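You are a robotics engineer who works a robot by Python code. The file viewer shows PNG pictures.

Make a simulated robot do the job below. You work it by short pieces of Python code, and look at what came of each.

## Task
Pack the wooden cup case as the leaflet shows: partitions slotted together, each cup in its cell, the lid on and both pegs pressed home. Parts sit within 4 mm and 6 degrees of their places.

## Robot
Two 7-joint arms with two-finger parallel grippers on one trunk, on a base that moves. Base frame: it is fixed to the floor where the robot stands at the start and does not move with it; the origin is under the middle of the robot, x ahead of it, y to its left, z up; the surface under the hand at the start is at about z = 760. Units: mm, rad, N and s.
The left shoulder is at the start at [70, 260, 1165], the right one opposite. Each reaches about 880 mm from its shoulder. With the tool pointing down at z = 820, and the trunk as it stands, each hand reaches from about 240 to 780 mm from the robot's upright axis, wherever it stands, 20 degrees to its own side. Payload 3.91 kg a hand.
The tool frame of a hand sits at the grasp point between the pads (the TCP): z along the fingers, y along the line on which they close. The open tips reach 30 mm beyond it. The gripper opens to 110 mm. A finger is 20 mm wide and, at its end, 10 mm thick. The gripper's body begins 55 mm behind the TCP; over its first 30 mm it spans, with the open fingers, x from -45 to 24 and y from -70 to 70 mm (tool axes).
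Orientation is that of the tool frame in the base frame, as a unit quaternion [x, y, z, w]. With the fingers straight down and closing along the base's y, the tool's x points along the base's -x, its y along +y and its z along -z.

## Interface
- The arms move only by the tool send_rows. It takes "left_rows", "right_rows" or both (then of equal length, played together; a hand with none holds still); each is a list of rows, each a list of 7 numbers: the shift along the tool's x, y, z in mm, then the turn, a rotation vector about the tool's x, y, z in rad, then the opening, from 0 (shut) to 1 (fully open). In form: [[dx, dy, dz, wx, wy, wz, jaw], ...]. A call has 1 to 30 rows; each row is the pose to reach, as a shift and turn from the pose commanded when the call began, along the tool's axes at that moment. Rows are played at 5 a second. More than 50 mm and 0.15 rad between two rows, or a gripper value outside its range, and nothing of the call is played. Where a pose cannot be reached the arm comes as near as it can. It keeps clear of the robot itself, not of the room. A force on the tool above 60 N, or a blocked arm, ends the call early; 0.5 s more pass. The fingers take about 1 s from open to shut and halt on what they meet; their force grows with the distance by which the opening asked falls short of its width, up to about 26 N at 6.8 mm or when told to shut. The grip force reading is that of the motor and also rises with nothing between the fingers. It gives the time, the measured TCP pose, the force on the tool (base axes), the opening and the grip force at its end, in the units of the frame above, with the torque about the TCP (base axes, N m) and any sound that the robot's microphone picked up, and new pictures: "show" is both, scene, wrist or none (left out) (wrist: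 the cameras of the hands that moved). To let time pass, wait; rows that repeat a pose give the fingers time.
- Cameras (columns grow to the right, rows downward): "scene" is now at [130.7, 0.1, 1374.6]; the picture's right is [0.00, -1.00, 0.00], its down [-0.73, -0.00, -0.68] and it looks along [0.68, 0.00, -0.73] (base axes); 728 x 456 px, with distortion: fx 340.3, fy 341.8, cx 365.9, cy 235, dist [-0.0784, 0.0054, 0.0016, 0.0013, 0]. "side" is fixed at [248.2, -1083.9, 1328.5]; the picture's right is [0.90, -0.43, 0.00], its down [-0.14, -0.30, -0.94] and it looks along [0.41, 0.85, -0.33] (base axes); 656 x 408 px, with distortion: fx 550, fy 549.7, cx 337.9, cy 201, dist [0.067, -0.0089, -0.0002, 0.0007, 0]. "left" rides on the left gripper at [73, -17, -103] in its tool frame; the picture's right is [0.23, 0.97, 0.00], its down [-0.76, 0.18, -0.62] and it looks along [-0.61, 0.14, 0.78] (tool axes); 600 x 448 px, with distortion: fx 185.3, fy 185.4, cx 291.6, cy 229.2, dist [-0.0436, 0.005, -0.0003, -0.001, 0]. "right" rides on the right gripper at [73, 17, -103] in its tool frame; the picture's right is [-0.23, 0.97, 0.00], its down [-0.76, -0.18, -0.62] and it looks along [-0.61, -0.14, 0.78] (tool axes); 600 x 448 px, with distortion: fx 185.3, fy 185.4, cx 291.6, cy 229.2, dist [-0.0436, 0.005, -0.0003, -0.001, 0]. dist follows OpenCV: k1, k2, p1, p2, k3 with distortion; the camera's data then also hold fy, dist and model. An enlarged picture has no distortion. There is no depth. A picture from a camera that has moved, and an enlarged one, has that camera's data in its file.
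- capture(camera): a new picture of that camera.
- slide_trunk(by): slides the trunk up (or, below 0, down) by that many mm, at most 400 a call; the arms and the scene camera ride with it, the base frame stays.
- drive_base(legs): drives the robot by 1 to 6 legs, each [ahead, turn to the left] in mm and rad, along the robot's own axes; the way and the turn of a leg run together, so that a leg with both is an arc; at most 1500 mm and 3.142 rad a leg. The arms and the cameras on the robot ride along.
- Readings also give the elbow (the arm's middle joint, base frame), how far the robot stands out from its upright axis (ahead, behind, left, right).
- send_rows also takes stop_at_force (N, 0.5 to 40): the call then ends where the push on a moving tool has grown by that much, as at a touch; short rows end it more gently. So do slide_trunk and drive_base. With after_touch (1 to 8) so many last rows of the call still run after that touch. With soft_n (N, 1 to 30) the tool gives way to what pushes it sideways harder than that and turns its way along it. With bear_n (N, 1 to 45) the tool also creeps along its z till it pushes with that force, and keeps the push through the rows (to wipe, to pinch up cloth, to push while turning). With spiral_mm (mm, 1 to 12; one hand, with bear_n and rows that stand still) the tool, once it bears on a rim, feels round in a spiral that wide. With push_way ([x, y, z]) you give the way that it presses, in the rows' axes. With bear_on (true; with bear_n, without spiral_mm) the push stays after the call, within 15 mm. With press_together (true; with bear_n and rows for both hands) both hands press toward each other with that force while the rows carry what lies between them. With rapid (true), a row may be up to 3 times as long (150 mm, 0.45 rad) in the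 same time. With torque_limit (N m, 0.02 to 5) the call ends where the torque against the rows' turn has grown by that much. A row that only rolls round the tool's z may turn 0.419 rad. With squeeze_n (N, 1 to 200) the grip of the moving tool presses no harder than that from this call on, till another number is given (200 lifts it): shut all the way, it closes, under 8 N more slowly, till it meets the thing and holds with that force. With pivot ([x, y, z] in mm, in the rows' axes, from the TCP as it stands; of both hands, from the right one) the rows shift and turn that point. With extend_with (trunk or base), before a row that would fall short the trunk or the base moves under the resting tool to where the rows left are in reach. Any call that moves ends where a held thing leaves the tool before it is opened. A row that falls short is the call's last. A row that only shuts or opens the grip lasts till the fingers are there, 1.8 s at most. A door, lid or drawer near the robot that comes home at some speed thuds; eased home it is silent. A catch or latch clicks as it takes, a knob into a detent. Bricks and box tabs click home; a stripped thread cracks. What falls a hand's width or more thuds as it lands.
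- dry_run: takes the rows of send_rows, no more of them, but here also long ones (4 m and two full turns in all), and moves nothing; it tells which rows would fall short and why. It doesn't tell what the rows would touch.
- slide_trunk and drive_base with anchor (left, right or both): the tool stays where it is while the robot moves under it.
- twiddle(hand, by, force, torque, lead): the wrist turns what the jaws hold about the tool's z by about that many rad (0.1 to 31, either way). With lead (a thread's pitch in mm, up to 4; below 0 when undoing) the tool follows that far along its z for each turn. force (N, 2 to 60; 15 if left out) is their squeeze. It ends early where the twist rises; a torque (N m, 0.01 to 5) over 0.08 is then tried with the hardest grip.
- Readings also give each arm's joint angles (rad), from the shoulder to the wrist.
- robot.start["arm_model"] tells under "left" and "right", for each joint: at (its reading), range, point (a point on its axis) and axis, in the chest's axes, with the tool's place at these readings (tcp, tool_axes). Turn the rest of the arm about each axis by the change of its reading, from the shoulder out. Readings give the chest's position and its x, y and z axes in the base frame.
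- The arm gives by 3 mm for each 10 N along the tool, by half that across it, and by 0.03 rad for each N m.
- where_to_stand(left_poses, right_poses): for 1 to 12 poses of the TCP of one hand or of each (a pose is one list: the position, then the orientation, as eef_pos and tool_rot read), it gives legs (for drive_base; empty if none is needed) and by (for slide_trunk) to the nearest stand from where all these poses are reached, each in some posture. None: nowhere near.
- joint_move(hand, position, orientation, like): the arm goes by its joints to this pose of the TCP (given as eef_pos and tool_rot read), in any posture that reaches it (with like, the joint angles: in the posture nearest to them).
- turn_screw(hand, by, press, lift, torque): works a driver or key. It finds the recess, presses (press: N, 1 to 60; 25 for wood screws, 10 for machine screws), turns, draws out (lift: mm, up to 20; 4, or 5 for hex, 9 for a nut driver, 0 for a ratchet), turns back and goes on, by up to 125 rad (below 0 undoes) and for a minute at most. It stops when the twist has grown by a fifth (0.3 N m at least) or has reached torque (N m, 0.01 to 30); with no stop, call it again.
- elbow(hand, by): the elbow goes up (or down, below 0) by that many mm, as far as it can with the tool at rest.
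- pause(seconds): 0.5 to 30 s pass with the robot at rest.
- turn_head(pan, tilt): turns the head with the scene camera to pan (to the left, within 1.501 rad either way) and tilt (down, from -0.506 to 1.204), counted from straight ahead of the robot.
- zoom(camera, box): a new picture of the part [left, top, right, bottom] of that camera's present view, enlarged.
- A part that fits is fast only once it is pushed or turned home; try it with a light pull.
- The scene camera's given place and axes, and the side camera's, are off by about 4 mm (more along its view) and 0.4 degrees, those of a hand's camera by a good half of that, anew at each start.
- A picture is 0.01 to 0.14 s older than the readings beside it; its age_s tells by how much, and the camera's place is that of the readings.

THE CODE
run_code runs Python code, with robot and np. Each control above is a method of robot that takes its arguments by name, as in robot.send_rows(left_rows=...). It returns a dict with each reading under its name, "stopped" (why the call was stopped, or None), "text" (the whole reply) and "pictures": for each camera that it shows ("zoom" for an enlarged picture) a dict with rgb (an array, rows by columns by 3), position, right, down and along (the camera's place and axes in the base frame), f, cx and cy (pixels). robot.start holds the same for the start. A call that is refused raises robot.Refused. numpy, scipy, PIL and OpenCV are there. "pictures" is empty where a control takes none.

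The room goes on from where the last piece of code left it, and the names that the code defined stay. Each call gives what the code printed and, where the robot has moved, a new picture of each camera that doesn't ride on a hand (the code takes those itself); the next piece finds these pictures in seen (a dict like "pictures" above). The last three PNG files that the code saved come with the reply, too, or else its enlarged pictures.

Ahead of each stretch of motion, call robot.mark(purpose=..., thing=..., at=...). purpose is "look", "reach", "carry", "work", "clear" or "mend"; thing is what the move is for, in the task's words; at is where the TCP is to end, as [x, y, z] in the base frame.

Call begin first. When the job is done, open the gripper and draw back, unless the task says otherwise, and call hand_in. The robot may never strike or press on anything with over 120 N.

Request:
begin()

```text
The code runs in /workdir/runs/start0.
clock: 0.0
left_eef_pos: [545.5, 254.1, 1053.7]
left_tool_rot: [0.001, 1.0, 0.001, 0.0]
left_force: [-0.1, -0.3, -0.2]
left_ft_torque: [-0.01, -0.03, 0.02]
left_gripper_width: 109.7
left_finger_force: 0.0
left_joint angles: [2.086, 0.524, -1.918, 1.656, -1.459, 0.435, 2.649]
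left_elbow: [370.5, 425.1, 1325.0]
right_eef_pos: [544.8, -275.5, 1001.4]
right_tool_rot: [0.0, 1.0, 0.0, 0.0]
right_force: [0.5, 0.9, 0.5]
right_ft_torque: [0.03, 0.01, -0.03]
right_gripper_width: 109.9
right_finger_force: 0.1
right_joint angles: [1.958, 0.593, -1.869, 1.689, -1.459, 0.307, 2.635]
right_elbow: [380.8, -445.1, 1280.6]
trunk travel left (down, up): [-675.0, 265.0]
robot x, y, heading: [-2.1, 0.3, 0.002]
stands out: [597.0, 284.0, 501.0, 524.0]
chest position: [0.2, -0.3, 1165.7]
chest axes: [[1.0, 0.0, -0.0002], [0.0, 1.0, 0.0], [0.0002, 0.0, 1.0]]
head pan, tilt: [0.002, 0.82]
at 0 s; pictures: scene, side
```

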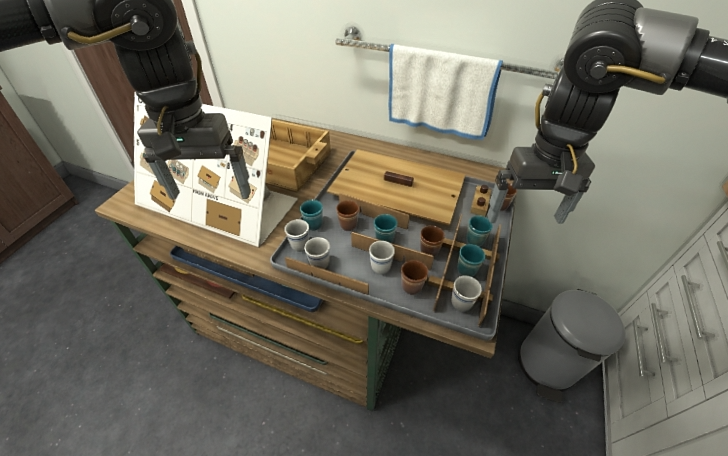

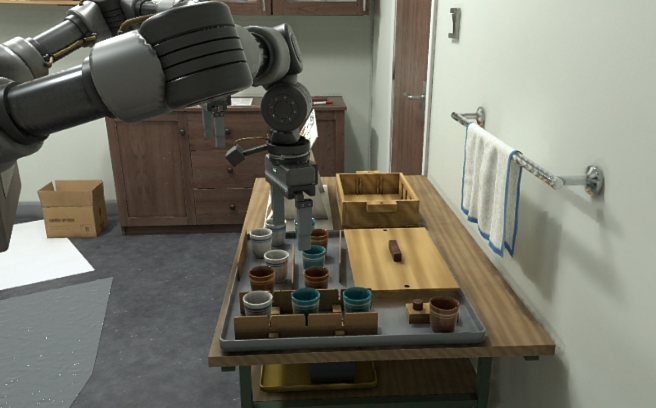

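```python
import numpy as np, cv2
from PIL import Image
print(robot.start.keys())
print(robot.start['arm_model'])
def save(p,name,scale=1):
    im=Image.fromarray(np.asarray(p['rgb']).astype(np.uint8))
    if scale!=1: im=im.resize((int(im.width*scale),int(im.height*scale)),Image.LANCZOS)
    im.save(name)
z=robot.zoom(camera='scene',box=[120,85,300,255]); print(z['text']); save(z['pictures']['zoom'],'a.png')
print({k:v for k,v in z['pictures']['zoom'].items() if k!='rgb'}, z['pictures']['zoom']['rgb'].shape)
l=robot.capture(camera='left'); save(l['pictures']['left'],'b.png',2)
r=robot.capture(camera='right'); save(r['pictures']['right'],'c.png',2)
print({k:v for k,v in l['pictures']['left'].items() if k!='rgb'})
```

```text
dict_keys(['stopped', 'text', 'clock', 'left_eef_pos', 'left_tool_rot', 'left_force', 'left_ft_torque', 'left_gripper_width', 'left_finger_force', 'left_joint angles', 'left_elbow', 'right_eef_pos', 'right_tool_rot', 'right_force', 'right_ft_torque', 'right_gripper_width', 'right_finger_force', 'right_joint angles', 'right_elbow', 'trunk travel left (down, up)', 'robot x, y, heading', 'stands out', 'chest position', 'chest axes', 'head pan, tilt', 'pictures', 'arm_model'])
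{'left': {'at': [2.08654, 0.52342, -1.91812, 1.65597, -1.45997, 0.43406, 2.64941], 'range': [[-1.15192, 2.96706], [-0.40143, 2.56563], [-2.56563, 2.56563], [0.03491, 2.51327], [-1.46608, 1.46608], [-2.00713, 2.00713], [-3.00197, 3.00197]], 'point': [[69.8, 187.8, 0.1], [69.8, 260.2, 0.1], [155.3, 316.9, 48.6], [372.7, 424.1, 159.8], [516.0, 239.2, 149.5], [544.7, 254.6, 79.1], [544.7, 254.6, 24.1]], 'axis': [[0.0, -1.0, 0.0], [-0.4933, 0.0, 0.8699], [-0.7534, -0.4999, -0.4272], [0.3158, 0.2948, -0.9019], [-0.7997, -0.4288, -0.4202], [-0.4725, 0.8813, -0.0001], [0.0003, 0.0002, 1.0]], 'slides': [False, False, False, False, False, False, False], 'tcp': [544.7, 254.5, -110.9], 'tool_axes': [[-1.0, 0.0, 0.0003], [0.0, 1.0, -0.0002], [-0.0003, -0.0002, -1.0]]}, 'right': {'at': [1.95843, 0.59428, -1.86837, 1.68948, -1.45997, 0.3077, 2.63527], 'range': [[-1.15192, 2.96706], [-0.40143, 2.56563], [-2.56563, 2.56563], [0.03491, 2.51327], [-1.46608, 1.46608], [-2.00713, 2.00713], [-3.00197, 3.00197]], 'point': [[69.8, -187.8, 0.1], [69.8, -260.1, 0.1], [156.8, -323.7, 35.7], [378.8, -447.4, 116.5], [523.3, -263.8, 101.4], [543.9, -275.3, 27.5], [543.9, -275.3, -27.5]], 'axis': [[0.0, -1.0, 0.0], [0.3781, 0.0, -0.9258], [0.7671, -0.5599, 0.3133], [-0.2095, 0.243, 0.9471], [0.8334, -0.4622, 0.3029], [0.4851, 0.8745, -0.0003], [-0.0001, -0.0002, -1.0]], 'slides': [False, False, False, False, False, False, False], 'tcp': [543.9, -275.3, -162.5], 'tool_axes': [[-1.0, 0.0001, 0.0001], [0.0001, 1.0, -0.0002], [-0.0001, -0.0002, -1.0]]}}
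2.51 times; it has an f, cx and cy of its own
{'position': array([1.3070e+02, 1.0000e-01, 1.3746e+03]), 'right': array([ 0.0016, -1.    ,  0.    ]), 'down': array([-0.7319, -0.0011, -0.6814]), 'along': array([ 0.6814,  0.0011, -0.7319]), 'f': 854.8, 'cx': 777.5, 'cy': 401.8, 'age_s': 0.031} (453, 728, 3)
{'position': array([ 472.5,  237.5, 1156.1]), 'right': array([-2.261e-01,  9.740e-01, -1.000e-04]), 'down': array([0.7629, 0.1772, 0.6217]), 'along': array([ 0.6057,  0.1404, -0.7832]), 'f': 185.3, 'cx': 291.6, 'cy': 229.2, 'fy': 185.4, 'dist': array([-0.0436,  0.005 , -0.0003, -0.001 ,  0.    ]), 'model': 'radial', 'age_s': 0.054}
at 0 s; pictures: a.png, b.png, c.png
```

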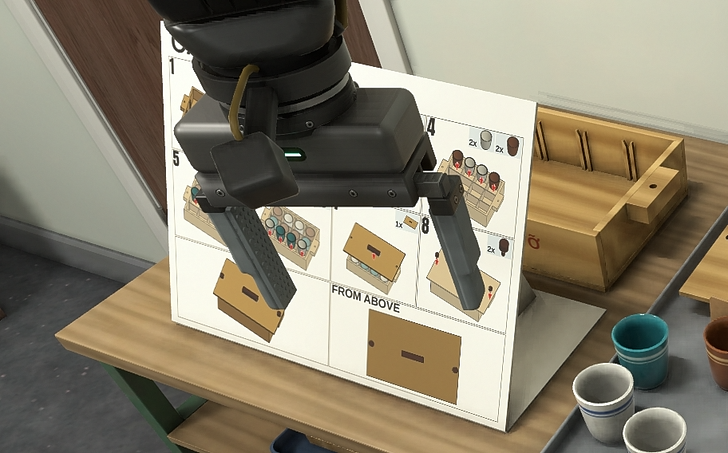

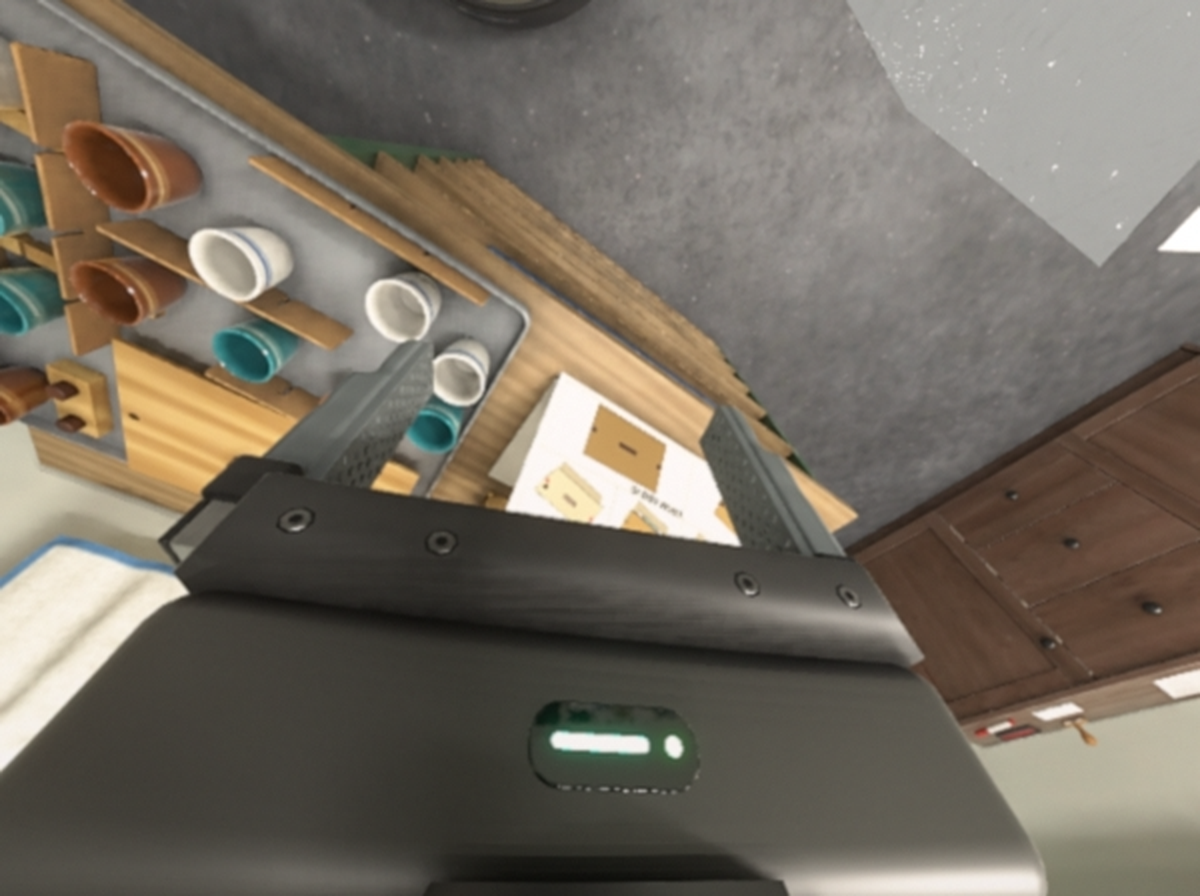

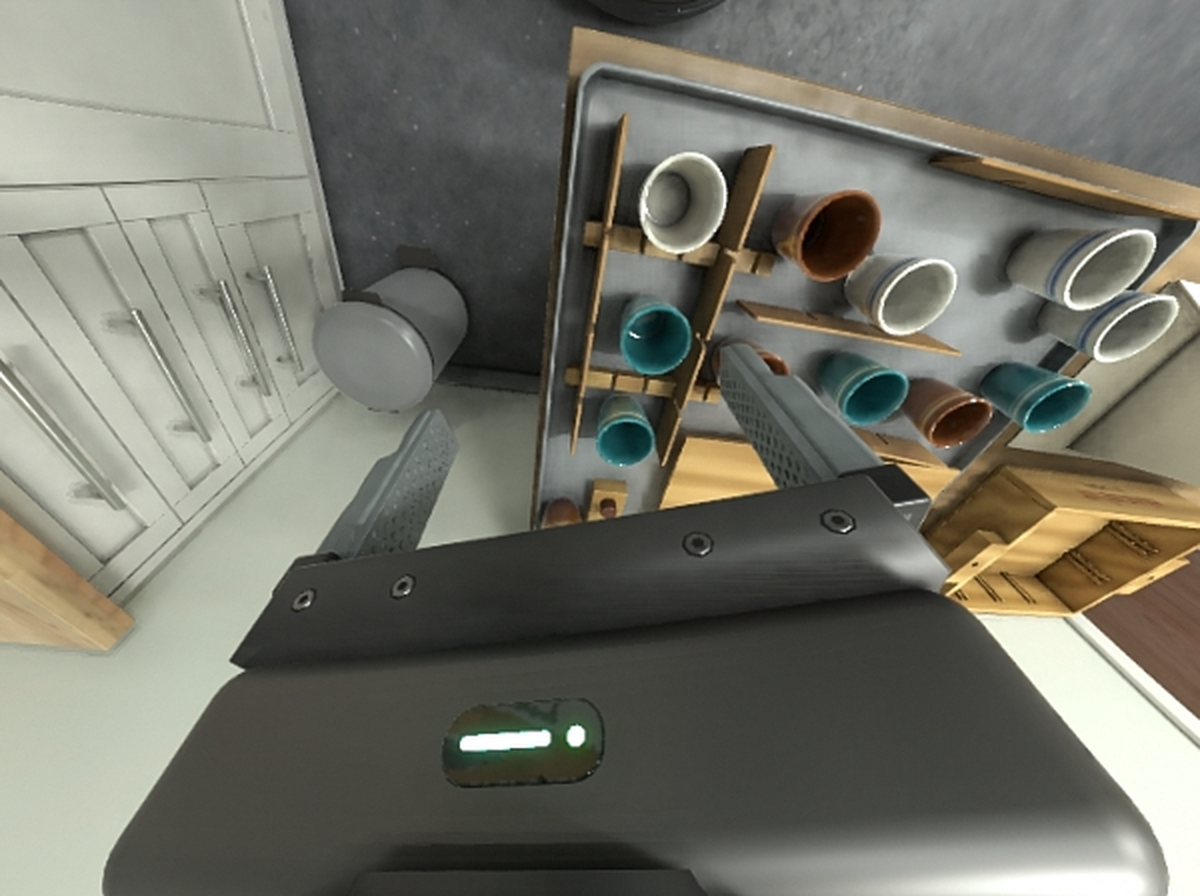

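```python
def Z(cam,box,name=None):
    z=robot.zoom(camera=cam,box=[int(b) for b in box]); p=z['pictures']['zoom']
    if name: save(p,name)
    return p
za=Z('scene',[265,190,405,310],'a.png')
zb=Z('scene',[395,170,535,345],'b.png')
zc=Z('side',[205,160,505,365],'c.png')
```

```text
at 0 s; pictures: a.png, b.png, c.png
```

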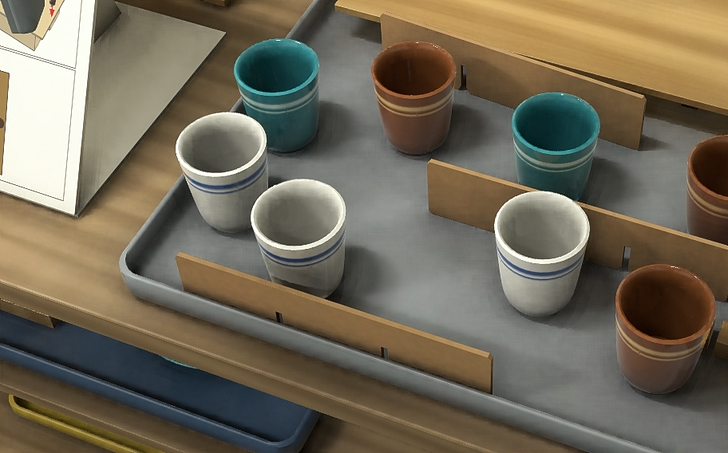

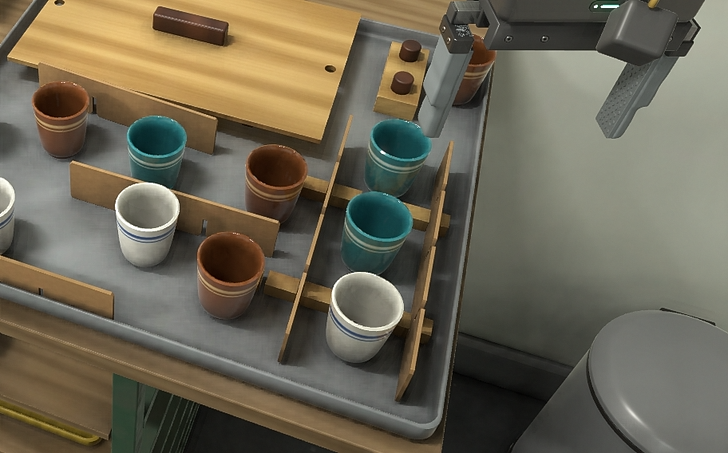

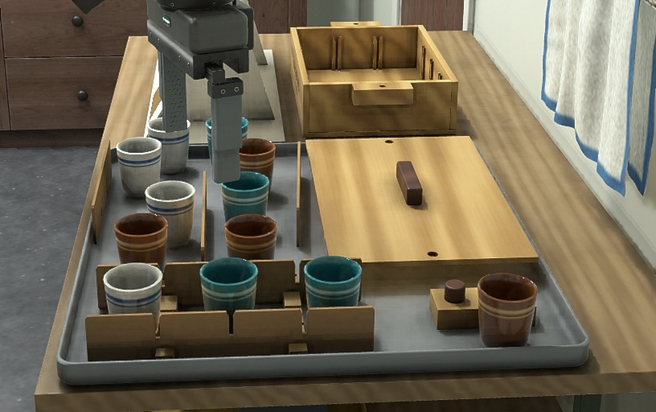

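```python
from scipy.spatial.transform import Rotation as Rot
from scipy.optimize import least_squares
def ray(p,u,v):
    f=p['f']; fy=p.get('fy',f)
    if p.get('dist') is not None:
        K=np.array([[f,0,p['cx']],[0,fy,p['cy']],[0,0,1.]])
        xy=cv2.undistortPointsIter(np.array([[[u,v]]],float),K,np.array(p['dist'],float),None,None,(3,100,1e-9))[0,0]
    else: xy=np.array([(u-p['cx'])/f,(v-p['cy'])/fy])
    d=np.array(p['along'])+xy[0]*np.array(p['right'])+xy[1]*np.array(p['down'])
    return np.array(p['position'],float),d/np.linalg.norm(d)
def bp(p,u,v,z):
    o,d=ray(p,u,v); return o+d*(z-o[2])/d[2]
def proj(p,X):
    X=np.atleast_2d(np.array(X,float))-p['position']
    c=np.stack([X@p['right'],X@p['down'],X@p['along']],1)
    x=c[:,0]/c[:,2]; y=c[:,1]/c[:,2]
    if p.get('dist') is not None:
        k1,k2,p1,p2,k3=p['dist']; r2=x*x+y*y; g=1+k1*r2+k2*r2**2+k3*r2**3
        x,y=x*g+2*p1*x*y+p2*(r2+2*x*x), y*g+p1*(r2+2*y*y)+2*p2*x*y
    return np.stack([p['f']*x+p['cx'],p.get('fy',p['f'])*y+p['cy']],1)
def tri(*obs):
    A=np.zeros((3,3));b=np.zeros(3);rs=[]
    for p,u,v in obs:
        o,d=ray(p,u,v);M=np.eye(3)-np.outer(d,d);A+=M;b+=M@o;rs.append((o,M))
    X=np.linalg.solve(A,b)
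    return X,[round(float(np.linalg.norm(M@(X-o))),1) for o,M in rs]
np.set_printoptions(precision=1,suppress=True,linewidth=150)
S=robot.start['pictures']['scene']; SD=robot.start['pictures']['side']
for n,(u,v) in dict(tabFL=(96,210),tabFR=(494,353),tabBR=(520,180)).items(): print(n,bp(S,u,v,760))
print('lid hole R',tri((zb,330,69),(zc,432,254)))
print('lid hole L',tri((zb,59,2),(zc,389,141)))
print('lid FR',tri((zb,321,139),(zc,325,261)))
print('lid BR',tri((zb,361,13),(zc,538,257)))
print('white cup',tri((zb,366,301),(zc,132,276)))
print('teal cup',tri((zb,378,218),(zc,229,270)))
print('teal cup',tri((zb,400,143),(zc,332,268)))
print('long1 front top',tri((zb,421,310),(zc,86,317)))
print('long1 back top',tri((zb,451,142),(zc,374,308)))
print('table FR',tri((S,494,353),(SD,209,357)))
zd=Z('scene',[245,105,345,205],'a.png')
ze=Z('side',[325,160,435,235],'b.png')
zf=Z('scene',[455,165,535,225],'c.png')
```

```text
tabFL [799. 763. 760.]
tabFR [ 399.5 -241.9  760. ]
tabBR [ 926.  -455.3  760. ]
lid hole R (array([ 813.1, -229. ,  791.4]), [0.6, 0.6])
lid hole L (array([927.2,  55. , 791.8]), [0.6, 0.6])
lid FR (array([ 705.3, -201. ,  795.8]), [1.8, 1.8])
lid BR (array([ 908., -280.,  791.]), [0.9, 0.9])
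white cup (array([ 505.6, -196.9,  823.2]), [0.4, 0.4])
teal cup (array([ 590.4, -224.2,  821.9]), [0.8, 0.8])
teal cup (array([ 678.7, -262.8,  821.8]), [1.3, 1.3])
long1 front top (array([ 469.5, -233.1,  826.3]), [22.2, 22.2])
long1 back top (array([ 694.3, -317.7,  805.5]), [0.0, 0.0])
table FR (array([ 400.9, -243.8,  755.3]), [0.6, 0.6])
at 0 s; pictures: a.png, b.png, c.png
```

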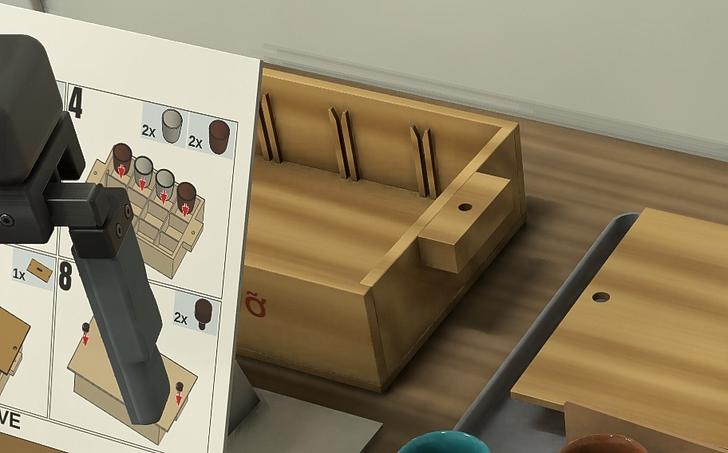

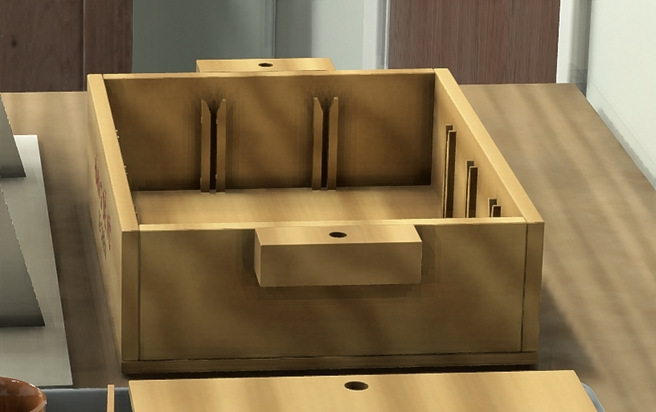

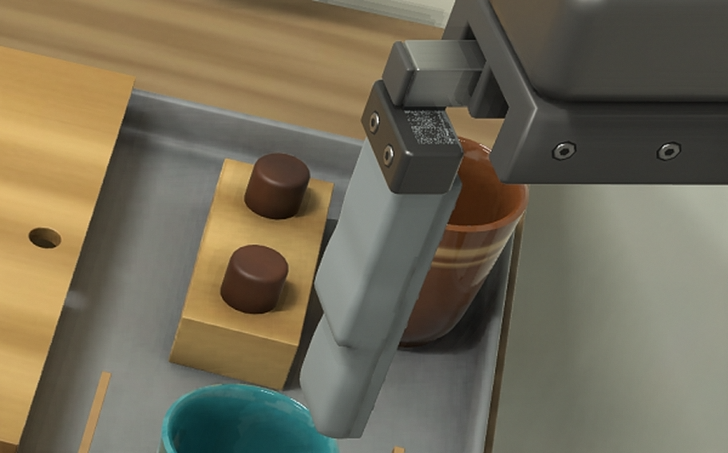

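```python
print('case top FR',tri((zd,366,291),(ze,122,231)))
print('case top BR',tri((zd,519,124),(ze,544,220)))
print('case hole R',tri((zd,465,207),(ze,338,235)))
print('case bottom FR',tri((zd,381,391),(ze,122,373)))
print('case bottom BR',tri((zd,526,221),(ze,537,364)))
zg=Z('side',[235,95,345,235],'a.png')
zh=Z('side',[0,120,200,330],'b.png')
L0=l['pictures']['left']; R0=r['pictures']['right']
print('wheel L',bp(L0,260,13,0),bp(L0,260,13,80),'wheel R',bp(R0,325,11,0),bp(R0,325,11,80))
print('cab foot',bp(S,372,408,0), bp(S,200,335,0))
```

```text
case top FR (array([871.6, 191.6, 834.8]), [1.9, 1.9])
case top BR (array([1069.5,  115.1,  833.4]), [0.1, 0.1])
case hole R (array([966.2, 142. , 833.1]), [0.9, 0.9])
case bottom FR (array([873. , 194.3, 756.9]), [1.5, 1.5])
case bottom BR (array([1070.6,  116.4,  754.7]), [0.1, 0.1])
wheel L [252.8  49.4   0. ] [268.   62.4  80. ] wheel R [261.9 -67.4   0. ] [277.2 -81.1  80. ]
cab foot [516.8 -22.    0. ] [807.6 737.1   0. ]
at 0 s; pictures: a.png, b.png
```

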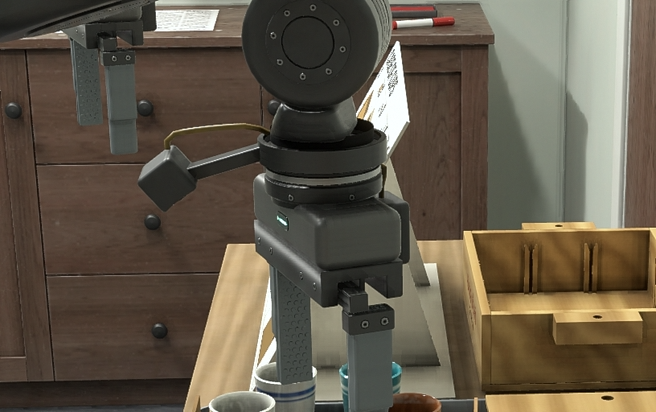

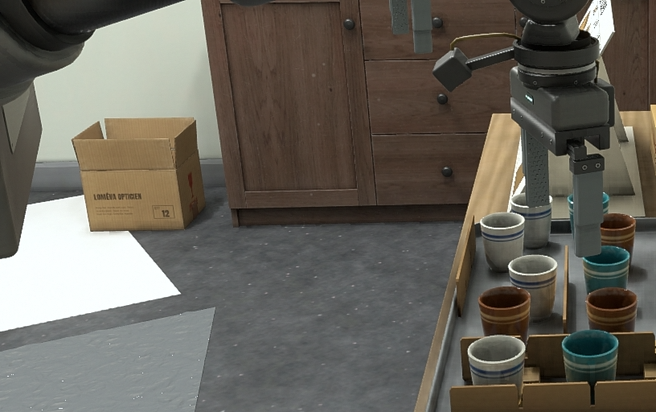

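```python
z0=z['pictures']['zoom']
th=np.radians(-21.6)
def toT(X): X=np.array(X,float); c,s=np.cos(th),np.sin(th); return np.array([c*X[0]+s*X[1],-s*X[0]+c*X[1],*X[2:]])
def frT(X): X=np.array(X,float); c,s=np.cos(th),np.sin(th); return np.array([c*X[0]-s*X[1],s*X[0]+c*X[1],*X[2:]])
a=tri((z0,537,101),(zg,409,121));print('leaf TR',a,toT(a[0]))
a=tri((z0,163,22),(zg,398,41));print('leaf TL',a,toT(a[0]))
for n,q in dict(leafBR=(506,430),leafBL=(172,320),foot=(606,310)).items(): print(n,toT(bp(z0,*q,756)))
for n,X in dict(cFR=[871.6,191.6,834.8],cBR=[1069.5,115.1,833.4],hole=[966.2,142,833],lidR=[813.1,-229,791],lidL=[927.2,55,792],tabFR=[400.9,-243.8,755],foot=[516.8,-22,0],foot2=[807.6,737,0]).items(): print(n,toT(X))
print('left hole',toT(bp(ze,265,65,833)),'FL',toT(bp(ze,87,75,833)),'BL',toT(bp(ze,447,69,833)))
cups0=dict(t1=(311,207),w1=(296,228),w2=(317,246),b1=(347,207),t2=(385,221),w3=(381,250),b2=(432,233),b3=(414,270),w4=(467,288),t3=(472,253),t4=(480,224),b4=(508,188))
for k,q in cups0.items(): print(k,toT(bp(S,*q,822)))
AM=robot.start['arm_model']
def fk(hand,q,pts=False):
    m=AM[hand]; R=np.eye(3); t=np.zeros(3); P=[]
    for i in range(7):
        p=np.array(m['point'][i]); a=np.array(m['axis'][i]); a=a/np.linalg.norm(a)
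        P.append(R@p+t)
        Ri=Rot.from_rotvec(a*(q[i]-m['at'][i])).as_matrix()
        t=t+R@(p-Ri@p); R=R@Ri
    X=R@np.array(m['tcp'])+t; Rt=R@np.array(m['tool_axes']).T
    return (X,Rt,P) if pts else (X,Rt)
for h in AM:
    P=np.array(AM[h]['point']); print(h,[round(np.linalg.norm(P[i+1]-P[i]),1) for i in range(6)], np.linalg.norm(P[3]-P[1]),np.linalg.norm(P[5]-P[3]))
```

```text
leaf TR (array([ 804.7,  203.3, 1020.5]), [0.6, 0.6]) [ 673.4  485.3 1020.5]
leaf TL (array([ 962. ,  596. , 1019.2]), [0.6, 0.6]) [ 675.1  908.3 1019.2]
leafBR [526.  489.4 756. ]
leafBL [526.4 916.6 756. ]
foot [715.  487.1 756. ]
cFR [739.9 499.  834.8]
cBR [952.  500.7 833.4]
hole [846.1 487.7 833. ]
lidR [840.3  86.4 791. ]
lidL [841.8 392.5 792. ]
tabFR [462.5 -79.1 755. ]
foot [488.6 169.8   0. ]
foot2 [479.6 982.5   0. ]
left hole [845.9 790.4 833. ] FL [739.5 776.5 833. ] BL [951.8 774.6 833. ]
t1 [636.  395.3 822. ]
w1 [561.  393.9 822. ]
w2 [530.5 324.5 822. ]
b1 [667.9 314.5 822. ]
t2 [656.7 213.7 822. ]
w3 [571.  192.4 822. ]
b2 [659.9 103.3 822. ]
b3 [545.9 112.  822. ]
w4 [541.8   3.1 822. ]
t3 [634.7   9.3 822. ]
t4 [729.    6.7 822. ]
b4 [889.6 -42.  822. ]
left [np.float64(72.4), np.float64(113.5), np.float64(266.7), np.float64(234.2), np.float64(77.6), np.float64(55.0)] 379.62574991694123 254.61095813024238
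right [np.float64(72.3), np.float64(113.5), np.float64(266.7), np.float64(234.1), np.float64(77.6), np.float64(55.0)] 379.6198756651184 254.55337357811618
at 0 s; pictures: none, as the robot has not moved
```

```python
def fkJ(hand,q):
    m=AM[hand]; R=np.eye(3); t=np.zeros(3); P=[];A=[]
    for i in range(7):
        p=AMn[hand]['p'][i]; a=AMn[hand]['a'][i]
        P.append(R@p+t);A.append(R@a)
        d=q[i]-m['at'][i]; K=AMn[hand]['K'][i]
        Ri=np.eye(3)+np.sin(d)*K+(1-np.cos(d))*K@K
        t=t+R@(p-Ri@p); R=R@Ri
    X=R@AMn[hand]['tcp']+t; Rt=R@AMn[hand]['T']
    P=np.array(P);A=np.array(A)
    J=np.vstack([np.cross(A,X-P).T,A.T*200])
    return X,Rt,P,J
AMn={}
for h in AM:
    a=np.array(AM[h]['axis']);a/=np.linalg.norm(a,axis=1)[:,None]
    AMn[h]=dict(p=np.array(AM[h]['point']),a=a,K=[np.array([[0,-x[2],x[1]],[x[2],0,-x[0]],[-x[1],x[0],0]]) for x in a],tcp=np.array(AM[h]['tcp']),T=np.array(AM[h]['tool_axes']).T,lo=np.array(AM[h]['range'])[:,0],hi=np.array(AM[h]['range'])[:,1])
def ik(hand,X,R,q0,it=60,mar=0.02):
    q=np.array(q0,float); lo=AMn[hand]['lo']+mar;hi=AMn[hand]['hi']-mar; q=np.clip(q,lo,hi)
    for k in range(it):
        x,Rt,P,J=fkJ(hand,q)
        e=np.r_[X-x,Rot.from_matrix(R@Rt.T).as_rotvec()*200]
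        n=np.linalg.norm(e)
        if n<0.3: break
        if n>80: e=e*80/n
        w=np.ones(7)
        for _ in range(3):
            Jw=J*w; dq=Jw.T@np.linalg.solve(Jw@Jw.T+25*np.eye(6),e)*w
            bad=((q<=lo+1e-6)&(dq<0))|((q>=hi-1e-6)&(dq>0))
            if not bad.any(): break
            w[bad]=0
        q=np.clip(q+dq,lo,hi)
    return q,n,P
def Rdown(yaw):
    # yaw = direction of the tool's x (camera side), tool z down
    c,s=np.cos(yaw),np.sin(yaw); return np.array([[c,s,0],[s,-c,0],[0,0,-1.]]).T
def Rz(a): return Rot.from_rotvec([0,0,a]).as_matrix()
print(Rdown(np.pi))
import time
rng=np.random.default_rng(0)
def sols(hand,stand,Xt,yaw,n=8):
    u,v,hd,zc=stand
    X=Rz(-hd)@(np.array(Xt,float)-[u,v,zc]); R=Rdown(yaw-hd); out=[]
    for k in range(n):
        q0=np.array(AM[hand]['at'])+rng.normal(0,0.6,7); q0[6]=rng.uniform(-2.8,2.8)
        q,e,P=ik(hand,X,R,q0)
        if e<0.5: out.append((q,(Rz(hd)@P.T).T+[u,v,zc]))
    return out
t0=time.time()
T=dict(far=(912,737,815),fl=(780,737,815),fr=(780,539,815),hole=(846,790,870),w1=(561,394,815),p0=(490,290,810),w4=(542,3,815),t4=(729,7,815),b4=(890,-42,815),peg=(880,15,810),long=(635,-40,810))
for hand,st in [('left',(155,370,np.radians(-50),1165)),('left',(155,300,np.radians(-35),1150)),('right',(155,560,np.radians(45),1165))]:
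    print(hand,st)
    for k,X in T.items():
        s=sols(hand,st,X,0.0,6)
        print('  ',k,len(s), [ (np.round(q,1).tolist(),np.round(P[3]).tolist()) for q,P in s[:1]])
print(time.time()-t0)
```

```text
[[-1.  0.  0.]
 [ 0.  1.  0.]
 [ 0.  0. -1.]]
left (155, 370, np.float64(-0.8726646259971648), 1165)
   far 6 [([1.3, 1.7, -1.8, 1.0, -1.2, 0.2, -1.3], [686.0, 732.0, 1159.0])]
   fl 4 [([1.7, 2.1, -1.9, 1.7, -1.4, -0.1, -1.1], [569.0, 822.0, 1135.0])]
   fr 5 [([2.2, 1.7, -2.4, 2.0, -1.4, -0.2, -0.4], [673.0, 742.0, 1121.0])]
   hole 6 [([0.3, 2.0, -1.4, 1.4, -0.6, 0.5, -0.9], [651.0, 741.0, 1286.0])]
   w1 0 []
   p0 0 []
   w4 6 [([1.8, -0.0, -2.3, 1.5, -0.8, 0.2, 0.9], [615.0, 178.0, 1228.0])]
   t4 6 [([1.5, 0.2, -1.9, 0.9, -1.3, 0.1, 0.0], [682.0, 232.0, 1138.0])]
   b4 0 []
   peg 0 []
   long 6 [([1.6, 0.0, -2.2, 1.1, -1.0, 0.3, 0.4], [629.0, 182.0, 1173.0])]
left (155, 300, np.float64(-0.6108652381980153), 1150)
   far 6 [([1.4, 0.9, 1.8, 0.3, 1.4, 0.1, 0.9], [707.0, 624.0, 1110.0])]
   fl 6 [([1.5, 1.7, -1.8, 1.5, -1.3, 0.0, -1.2], [562.0, 796.0, 1144.0])]
   fr 5 [([2.1, 1.3, -2.5, 1.9, -1.1, -0.0, -0.5], [656.0, 710.0, 1185.0])]
   hole 2 [([-0.4, 1.7, 0.2, 1.0, -1.4, 0.2, -1.5], [614.0, 756.0, 1173.0])]
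   w1 0 []
   p0 0 []
   w4 5 [([1.7, -0.1, -2.1, 1.5, -1.1, 0.2, 0.7], [621.0, 199.0, 1189.0])]
   t4 4 [([1.7, -0.1, -2.4, 1.0, -0.8, 0.6, 0.3], [637.0, 215.0, 1189.0])]
   b4 0 []
   peg 0 []
   long 6 [([1.6, -0.2, -2.1, 1.0, -1.2, 0.3, 0.3], [610.0, 187.0, 1152.0])]
right (155, 560, np.float64(0.7853981633974483), 1165)
   far 5 [([1.6, 0.4, -2.4, 0.8, -1.0, 0.6, -0.2], [734.0, 583.0, 1166.0])]
   fl 5 [([1.6, 0.6, -2.0, 1.5, -1.2, 0.1, 0.1], [756.0, 519.0, 1166.0])]
   fr 5 [([1.5, 1.2, -1.7, 1.9, -1.3, -0.1, -0.1], [751.0, 315.0, 1140.0])]
   hole 6 [([1.7, 0.4, -2.0, 1.0, -1.3, 0.3, -0.2], [731.0, 586.0, 1189.0])]
   w1 0 []
   p0 0 []
   w4 3 [([1.1, 2.4, -2.2, 1.8, -0.6, 0.2, -1.5], [402.0, 59.0, 1265.0])]
   t4 5 [([1.3, 2.1, -2.0, 1.3, -1.0, 0.3, -1.5], [527.0, 73.0, 1192.0])]
   b4 0 []
   peg 6 [([1.0, 1.5, -2.0, 0.4, -0.9, 0.9, -1.5], [686.0, 195.0, 1116.0])]
   long 3 [([1.6, 2.3, -1.9, 1.3, -1.3, 0.1, -1.8], [429.0, 48.0, 1147.0])]
6.417936086654663
at 0 s; pictures: none, as the robot has not moved
```

```python
def leaf_clear(P):
    # P: joint points in table frame; capsules against the leaflet's top edge and face
    pts=[];rad=[]
    for i,j,r_ in [(1,3,65),(3,4,55),(4,5,50),(5,6,50)]:
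        for t in np.linspace(0,1,12): pts.append(P[i]*(1-t)+P[j]*t);rad.append(r_)
    pts=np.array(pts);rad=np.array(rad)
    a=np.array([526,756.]);b=np.array([675,1021.]);d=b-a
    t=np.clip(((pts[:,[0,2]]-a)@d)/(d@d),0,1); q=a+t[:,None]*d
    dv=np.maximum(0,np.maximum(485-pts[:,1],pts[:,1]-917))
    return float(np.min(np.sqrt(((pts[:,[0,2]]-q)**2).sum(1)+dv**2)-rad))
T=dict(far=(912,737,815),fl=(780,737,815),fr=(780,539,815),br=(912,539,815),hole=(846,790,850),w1=(561,394,815),w2=(530,324,815),p0=(490,290,810),w4=(542,3,815),b4=(890,-42,815),peg=(880,15,810))
for hand,u,v,hd in [('left',155,330,-58),('right',155,480,55)]:
    print(hand,u,v,hd)
    for k,X in T.items():
        s_=''
        for zc in (1165,1250,1330,1420):
            s=[x for x in sols(hand,(u,v,np.radians(hd),zc),X,0.0,8) if x[0][2]<0 and x[0][4]<0.3]
            if s:
                c=[leaf_clear(P) for q,P in s]; s_+=f' | {zc}: n{len(s)} cl {min(c):.0f}..{max(c):.0f} q4 {np.mean([q[3] for q,P in s]):.1f}'
            else: s_+=f' | {zc}: -'
        print('  ',k,s_)
print(robot.dry_run(left_rows=[[200,60,0,0,0,0,1]])['text'])
```

```text
left 155 330 -58
   far  | 1165: n5 cl 50..102 q4 0.9 | 1250: n6 cl 122..122 q4 0.9 | 1330: n2 cl 79..92 q4 0.3 | 1420: -
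   fl  | 1165: n6 cl 44..52 q4 1.6 | 1250: n6 cl 41..54 q4 1.4 | 1330: n3 cl 44..55 q4 1.1 | 1420: n6 cl 28..52 q4 0.6
   fr  | 1165: n7 cl 50..56 q4 2.0 | 1250: n7 cl 41..56 q4 1.8 | 1330: n8 cl 16..56 q4 1.6 | 1420: n8 cl 18..55 q4 1.3
   br  | 1165: n7 cl 55..116 q4 1.4 | 1250: n5 cl 139..143 q4 1.3 | 1330: n8 cl 154..157 q4 1.1 | 1420: n8 cl 143..143 q4 0.8
   hole  | 1165: n5 cl 72..103 q4 1.1 | 1250: n7 cl 107..114 q4 1.0 | 1330: - | 1420: n2 cl 76..76 q4 0.2
   w1  | 1165: - | 1250: - | 1330: n6 cl 38..55 q4 2.2 | 1420: n5 cl 56..62 q4 1.9
   w2  | 1165: - | 1250: - | 1330: n7 cl 112..135 q4 2.3 | 1420: n7 cl 65..135 q4 1.9
   p0  | 1165: - | 1250: - | 1330: n7 cl 106..181 q4 2.2 | 1420: n7 cl 105..181 q4 1.9
   w4  | 1165: n6 cl 203..217 q4 1.8 | 1250: n7 cl 212..273 q4 1.7 | 1330: n8 cl 284..326 q4 1.5 | 1420: n7 cl 214..367 q4 1.1
   b4  | 1165: - | 1250: - | 1330: - | 1420: -
   peg  | 1165: n7 cl 186..193 q4 0.7 | 1250: n7 cl 229..231 q4 0.5 | 1330: - | 1420: -
right 155 480 55
   far  | 1165: n7 cl 46..86 q4 0.8 | 1250: n6 cl 60..95 q4 0.3 | 1330: - | 1420: -
   fl  | 1165: n8 cl 48..55 q4 1.4 | 1250: n8 cl 49..55 q4 1.3 | 1330: n6 cl 48..56 q4 1.0 | 1420: n6 cl 40..49 q4 0.7
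   fr  | 1165: n8 cl 55..56 q4 1.9 | 1250: n6 cl 56..56 q4 1.8 | 1330: n8 cl 56..56 q4 1.6 | 1420: n8 cl 55..56 q4 1.3
   br  | 1165: n8 cl 114..137 q4 1.4 | 1250: n8 cl 143..159 q4 1.2 | 1330: n7 cl 152..156 q4 1.0 | 1420: n8 cl 120..134 q4 0.5
   hole  | 1165: n8 cl 84..104 q4 1.0 | 1250: n7 cl 84..108 q4 0.7 | 1330: n8 cl 81..94 q4 0.4 | 1420: -
   w1  | 1165: - | 1250: n6 cl 44..45 q4 2.5 | 1330: n8 cl 57..59 q4 2.2 | 1420: n4 cl 62..62 q4 1.9
   w2  | 1165: - | 1250: - | 1330: n8 cl 135..135 q4 2.3 | 1420: n5 cl 135..135 q4 2.0
   p0  | 1165: - | 1250: - | 1330: - | 1420: n1 cl 181..181 q4 2.0
   w4  | 1165: n5 cl 253..253 q4 2.0 | 1250: n6 cl 300..300 q4 1.8 | 1330: - | 1420: -
   b4  | 1165: n6 cl 196..222 q4 0.6 | 1250: n6 cl 237..238 q4 0.2 | 1330: - | 1420: -
   peg  | 1165: n6 cl 225..233 q4 0.9 | 1250: - | 1330: n1 cl 248..248 q4 0.2 | 1420: -
left hand would fall short: row 1 (row 1: joint 7 at its end (1 is at the shoulder); short by 61.0 mm and 0.0 rad; another posture of the arm reaches the last pose; with extend_with the robot looks for a place from which the rows are in reach)
at 0 s; pictures: scene, side
```

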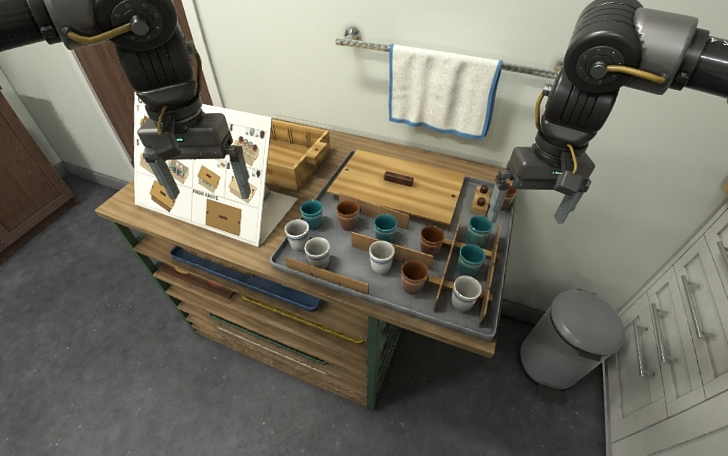

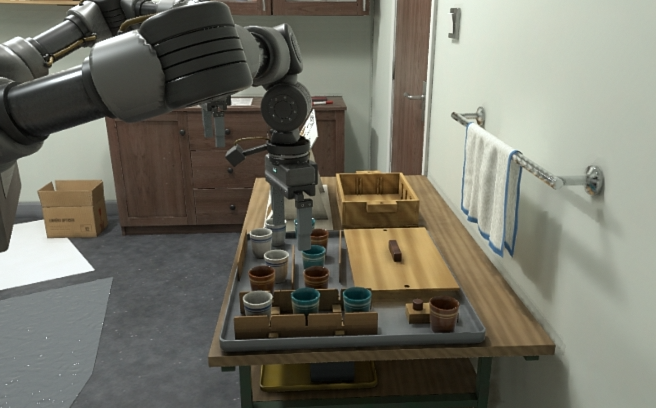

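```python
np.set_printoptions(precision=1,suppress=True,linewidth=150)
for zz in (100,200,300):
    print(zz,[bp(L0,u/2,v/2,zz)[:2] for u,v in [(455,0),(485,22),(520,27),(560,20),(590,0)]],[bp(R0,u/2,v/2,zz)[:2] for u,v in [(585,0),(620,19),(655,23),(695,15),(725,0)]])
print('rail L',toT(tri((S,337,42),(SD,453,116))[0]),'rail R',toT(tri((S,556,75),(SD,557,183))[0]))
print('towel bottom',toT(tri((S,390,121),(SD,463,211))[0]),toT(tri((S,485,139),(SD,504,257))[0]))
V0={}
for n,b in dict(a=[275,190,375,275],b=[345,195,445,300],c=[425,205,505,330],d=[320,140,470,235]).items(): V0['s'+n]=Z('scene',b)
for n,b in dict(a=[220,270,330,345],b=[290,270,400,345],c=[230,210,340,300],d=[385,280,495,350],e=[340,220,470,305]).items(): V0['d'+n]=Z('side',b)
save(V0['sc'],'a.png');save(V0['da'],'b.png');save(V0['db'],'c.png')
```

```text
100 [array([263.6, -59.5]), array([281.1,  -1.3]), array([273.2,  65.8]), array([246.5, 139.9]), array([207.4, 190.2])] [array([ 227.4, -195. ]), array([ 265.1, -137.9]), array([284.3, -75.7]), array([289.6,  -2.7]), array([281.9,  51.9])]
200 [array([283.4, -31.3]), array([299.2,  21.3]), array([292.1,  82.1]), array([267.9, 149.2]), array([232.5, 194.7])] [array([ 251.8, -201.2]), array([ 285.7, -149.8]), array([303. , -93.8]), array([307.8, -28. ]), array([300.8,  21.1])]
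300 [array([303.2,  -3.2]), array([317.3,  43.9]), array([310.9,  98.4]), array([289.3, 158.4]), array([257.6, 199.2])] [array([ 276.1, -207.4]), array([ 306.3, -161.7]), array([ 321.7, -111.9]), array([326. , -53.4]), array([319.8,  -9.7])]
rail L [1027.9  494.8 1067.5] rail R [1046.6  -75.5 1061.1]
towel bottom [1022.6  328.7  863.9] [1021.6   47.1  870.1]
at 0 s; pictures: a.png, b.png, c.png
```

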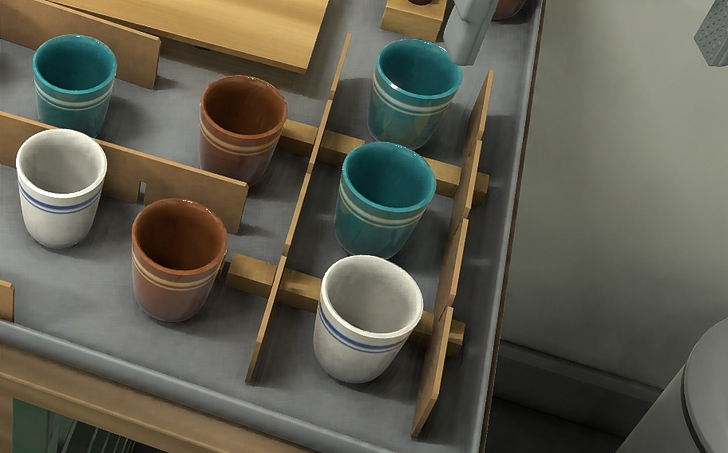

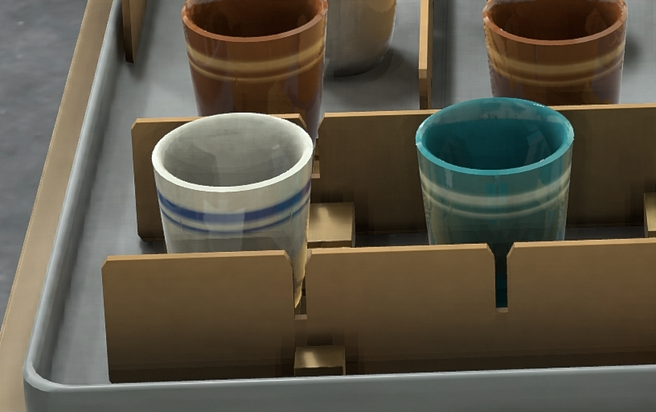

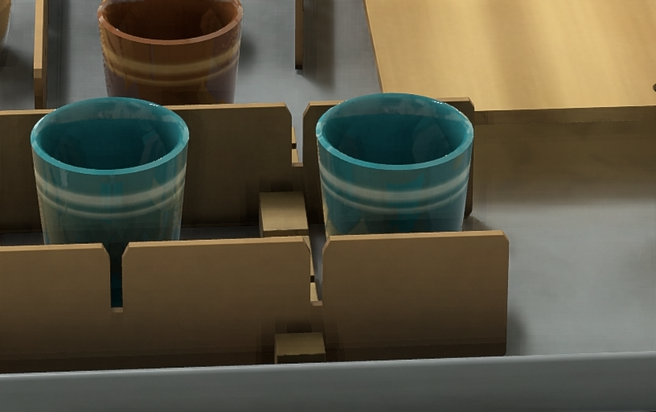

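```python
robot.mark(purpose='reach',thing='the working stand at the table, facing the leaflet',at=[720,690,1190])
r1=robot.slide_trunk(by=135); print(r1['text'])
V1={'scene':robot.capture(camera='scene')['pictures']['scene']}
for n,b in dict(a=[275,215,375,300],b=[345,225,445,320],c=[415,225,505,340],d=[320,175,470,260],e=[440,190,520,250],f=[260,140,350,220]).items(): V1[n]=Z('scene',b)
save(V1['scene'],'a.png')
r2=robot.drive_base(legs=[[0,0.735],[360,0],[0,-0.47]]); print(r2['text'])
```

```text
clock: 2.2
left_eef_pos: [545.2, 254.0, 1188.3]
left_tool_rot: [0.001, 1.0, 0.001, 0.0]
left_force: [-0.7, 0.0, -0.7]
left_ft_torque: [-0.01, 0.01, 0.01]
left_gripper_width: 109.7
left_finger_force: 0.0
left_joint angles: [2.087, 0.524, -1.918, 1.658, -1.459, 0.435, 2.651]
left_elbow: [368.5, 425.7, 1463.2]
right_eef_pos: [544.6, -276.1, 1135.4]
right_tool_rot: [0.0, 1.0, 0.0, -0.001]
right_force: [0.1, -0.7, 0.1]
right_ft_torque: [0.01, 0.01, 0.0]
right_gripper_width: 109.9
right_finger_force: 0.0
right_joint angles: [1.96, 0.595, -1.869, 1.689, -1.459, 0.309, 2.635]
right_elbow: [379.4, -446.1, 1412.8]
trunk travel left (down, up): [-810.0, 130.0]
robot x, y, heading: [-2.1, 0.3, 0.002]
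stands out: [597.0, 284.0, 502.0, 524.0]
chest position: [0.8, -0.0, 1298.0]
chest axes: [[1.0, 0.0, -0.0006], [0.0, 1.0, 0.0], [0.0006, 0.0, 1.0]]
head pan, tilt: [0.002, 0.82]
clock: 8.5
left_eef_pos: [717.8, 633.6, 1187.5]
left_tool_rot: [-0.137, 0.991, 0.0, 0.0]
left_force: [0.0, -0.1, 0.4]
left_ft_torque: [0.01, 0.0, -0.04]
left_gripper_width: 109.7
left_finger_force: 0.0
left_joint angles: [2.087, 0.524, -1.918, 1.655, -1.463, 0.436, 2.648]
left_elbow: [508.2, 748.6, 1459.6]
right_eef_pos: [861.1, 123.6, 1137.0]
right_tool_rot: [-0.137, 0.991, 0.0, 0.0]
right_force: [-0.4, 0.4, 0.2]
right_ft_torque: [-0.03, -0.03, -0.04]
right_gripper_width: 109.9
right_finger_force: 0.1
right_joint angles: [1.958, 0.593, -1.868, 1.689, -1.461, 0.309, 2.635]
right_elbow: [747.5, -88.6, 1416.6]
trunk travel left (down, up): [-809.0, 131.0]
robot x, y, heading: [260.7, 240.5, 0.275]
stands out: [597.0, 284.0, 502.0, 523.0]
chest position: [263.6, 240.5, 1298.7]
chest axes: [[0.9625, 0.2711, -0.0001], [-0.2711, 0.9625, -0.0004], [0.0, 0.0004, 1.0]]
head pan, tilt: [0.002, 0.82]
at 8 s; pictures: scene, side, a.png
```

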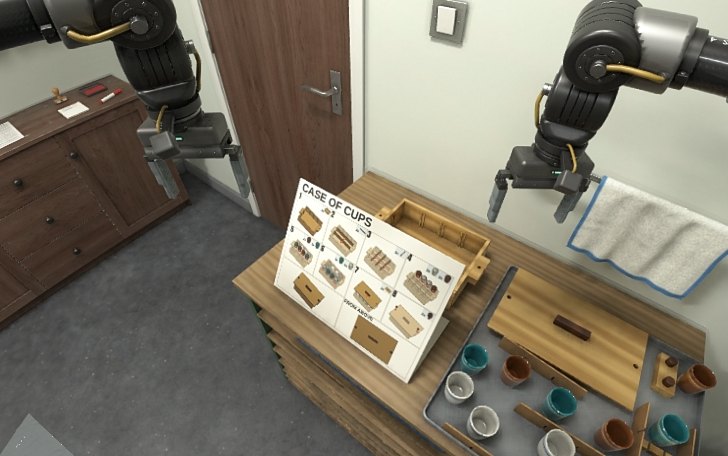

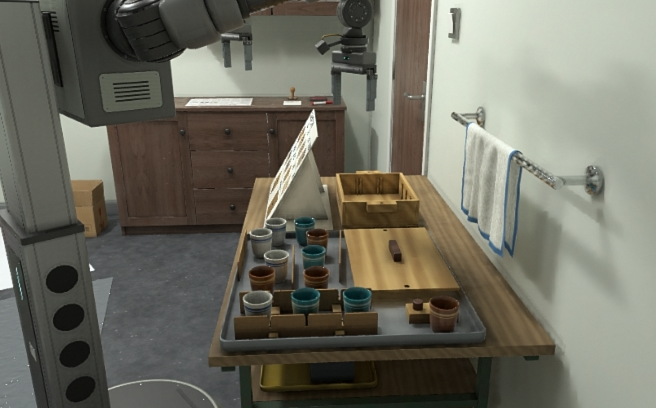

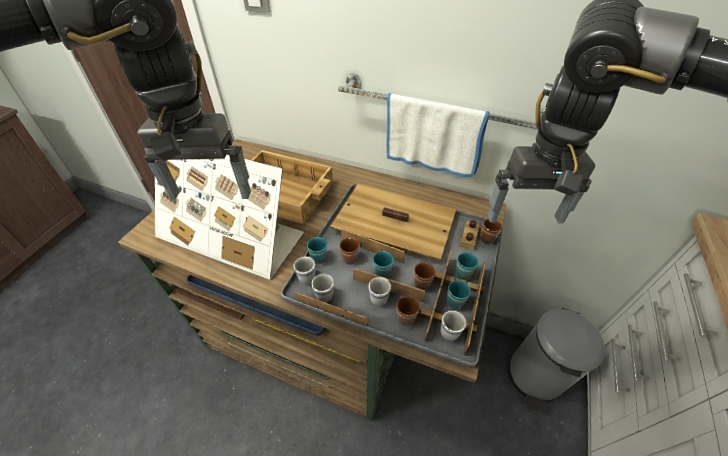

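```python
S2=seen['scene']
def rect(p,O,ex,ey,W,H,s):
    xs,ys=np.meshgrid(np.arange(int(W*s))/s,np.arange(int(H*s))/s)
    X=O+xs[...,None]*ex+ys[...,None]*ey
    uv=proj(p,X.reshape(-1,3)).reshape(*xs.shape,2).astype(np.float32)
    im=cv2.remap(np.asarray(p['rgb']).astype(np.uint8),uv[...,0],uv[...,1],cv2.INTER_CUBIC)
    h,w=p['rgb'].shape[:2]
    m=(uv[...,0]>1)&(uv[...,0]<w-2)&(uv[...,1]>1)&(uv[...,1]<h-2)
    return im,m
O=frT([675,912,1020]); ex=frT([0,-1,0]); ey=frT([526,912,756])-O; ey/=np.linalg.norm(ey)
out=None
for cx_,cy_ in [(320,215),(320,275),(385,250),(405,285),(360,300),(380,345),(330,250)]:
    p=Z('scene',[cx_-60,cy_-38,cx_+60,cy_+38]); im,m=rect(p,O,ex,ey,430,305,4)
    if out is None: out=np.zeros_like(im)
    out[m]=im[m]
leaf=out
Image.fromarray(out).save('a.png')
Image.fromarray(out[130:780,0:880]).resize((1320,975),Image.LANCZOS).save('b.png')
Image.fromarray(out[130:780,840:1720]).resize((1320,975),Image.LANCZOS).save('c.png')
```

```text
at 8 s; pictures: a.png, b.png, c.png
```

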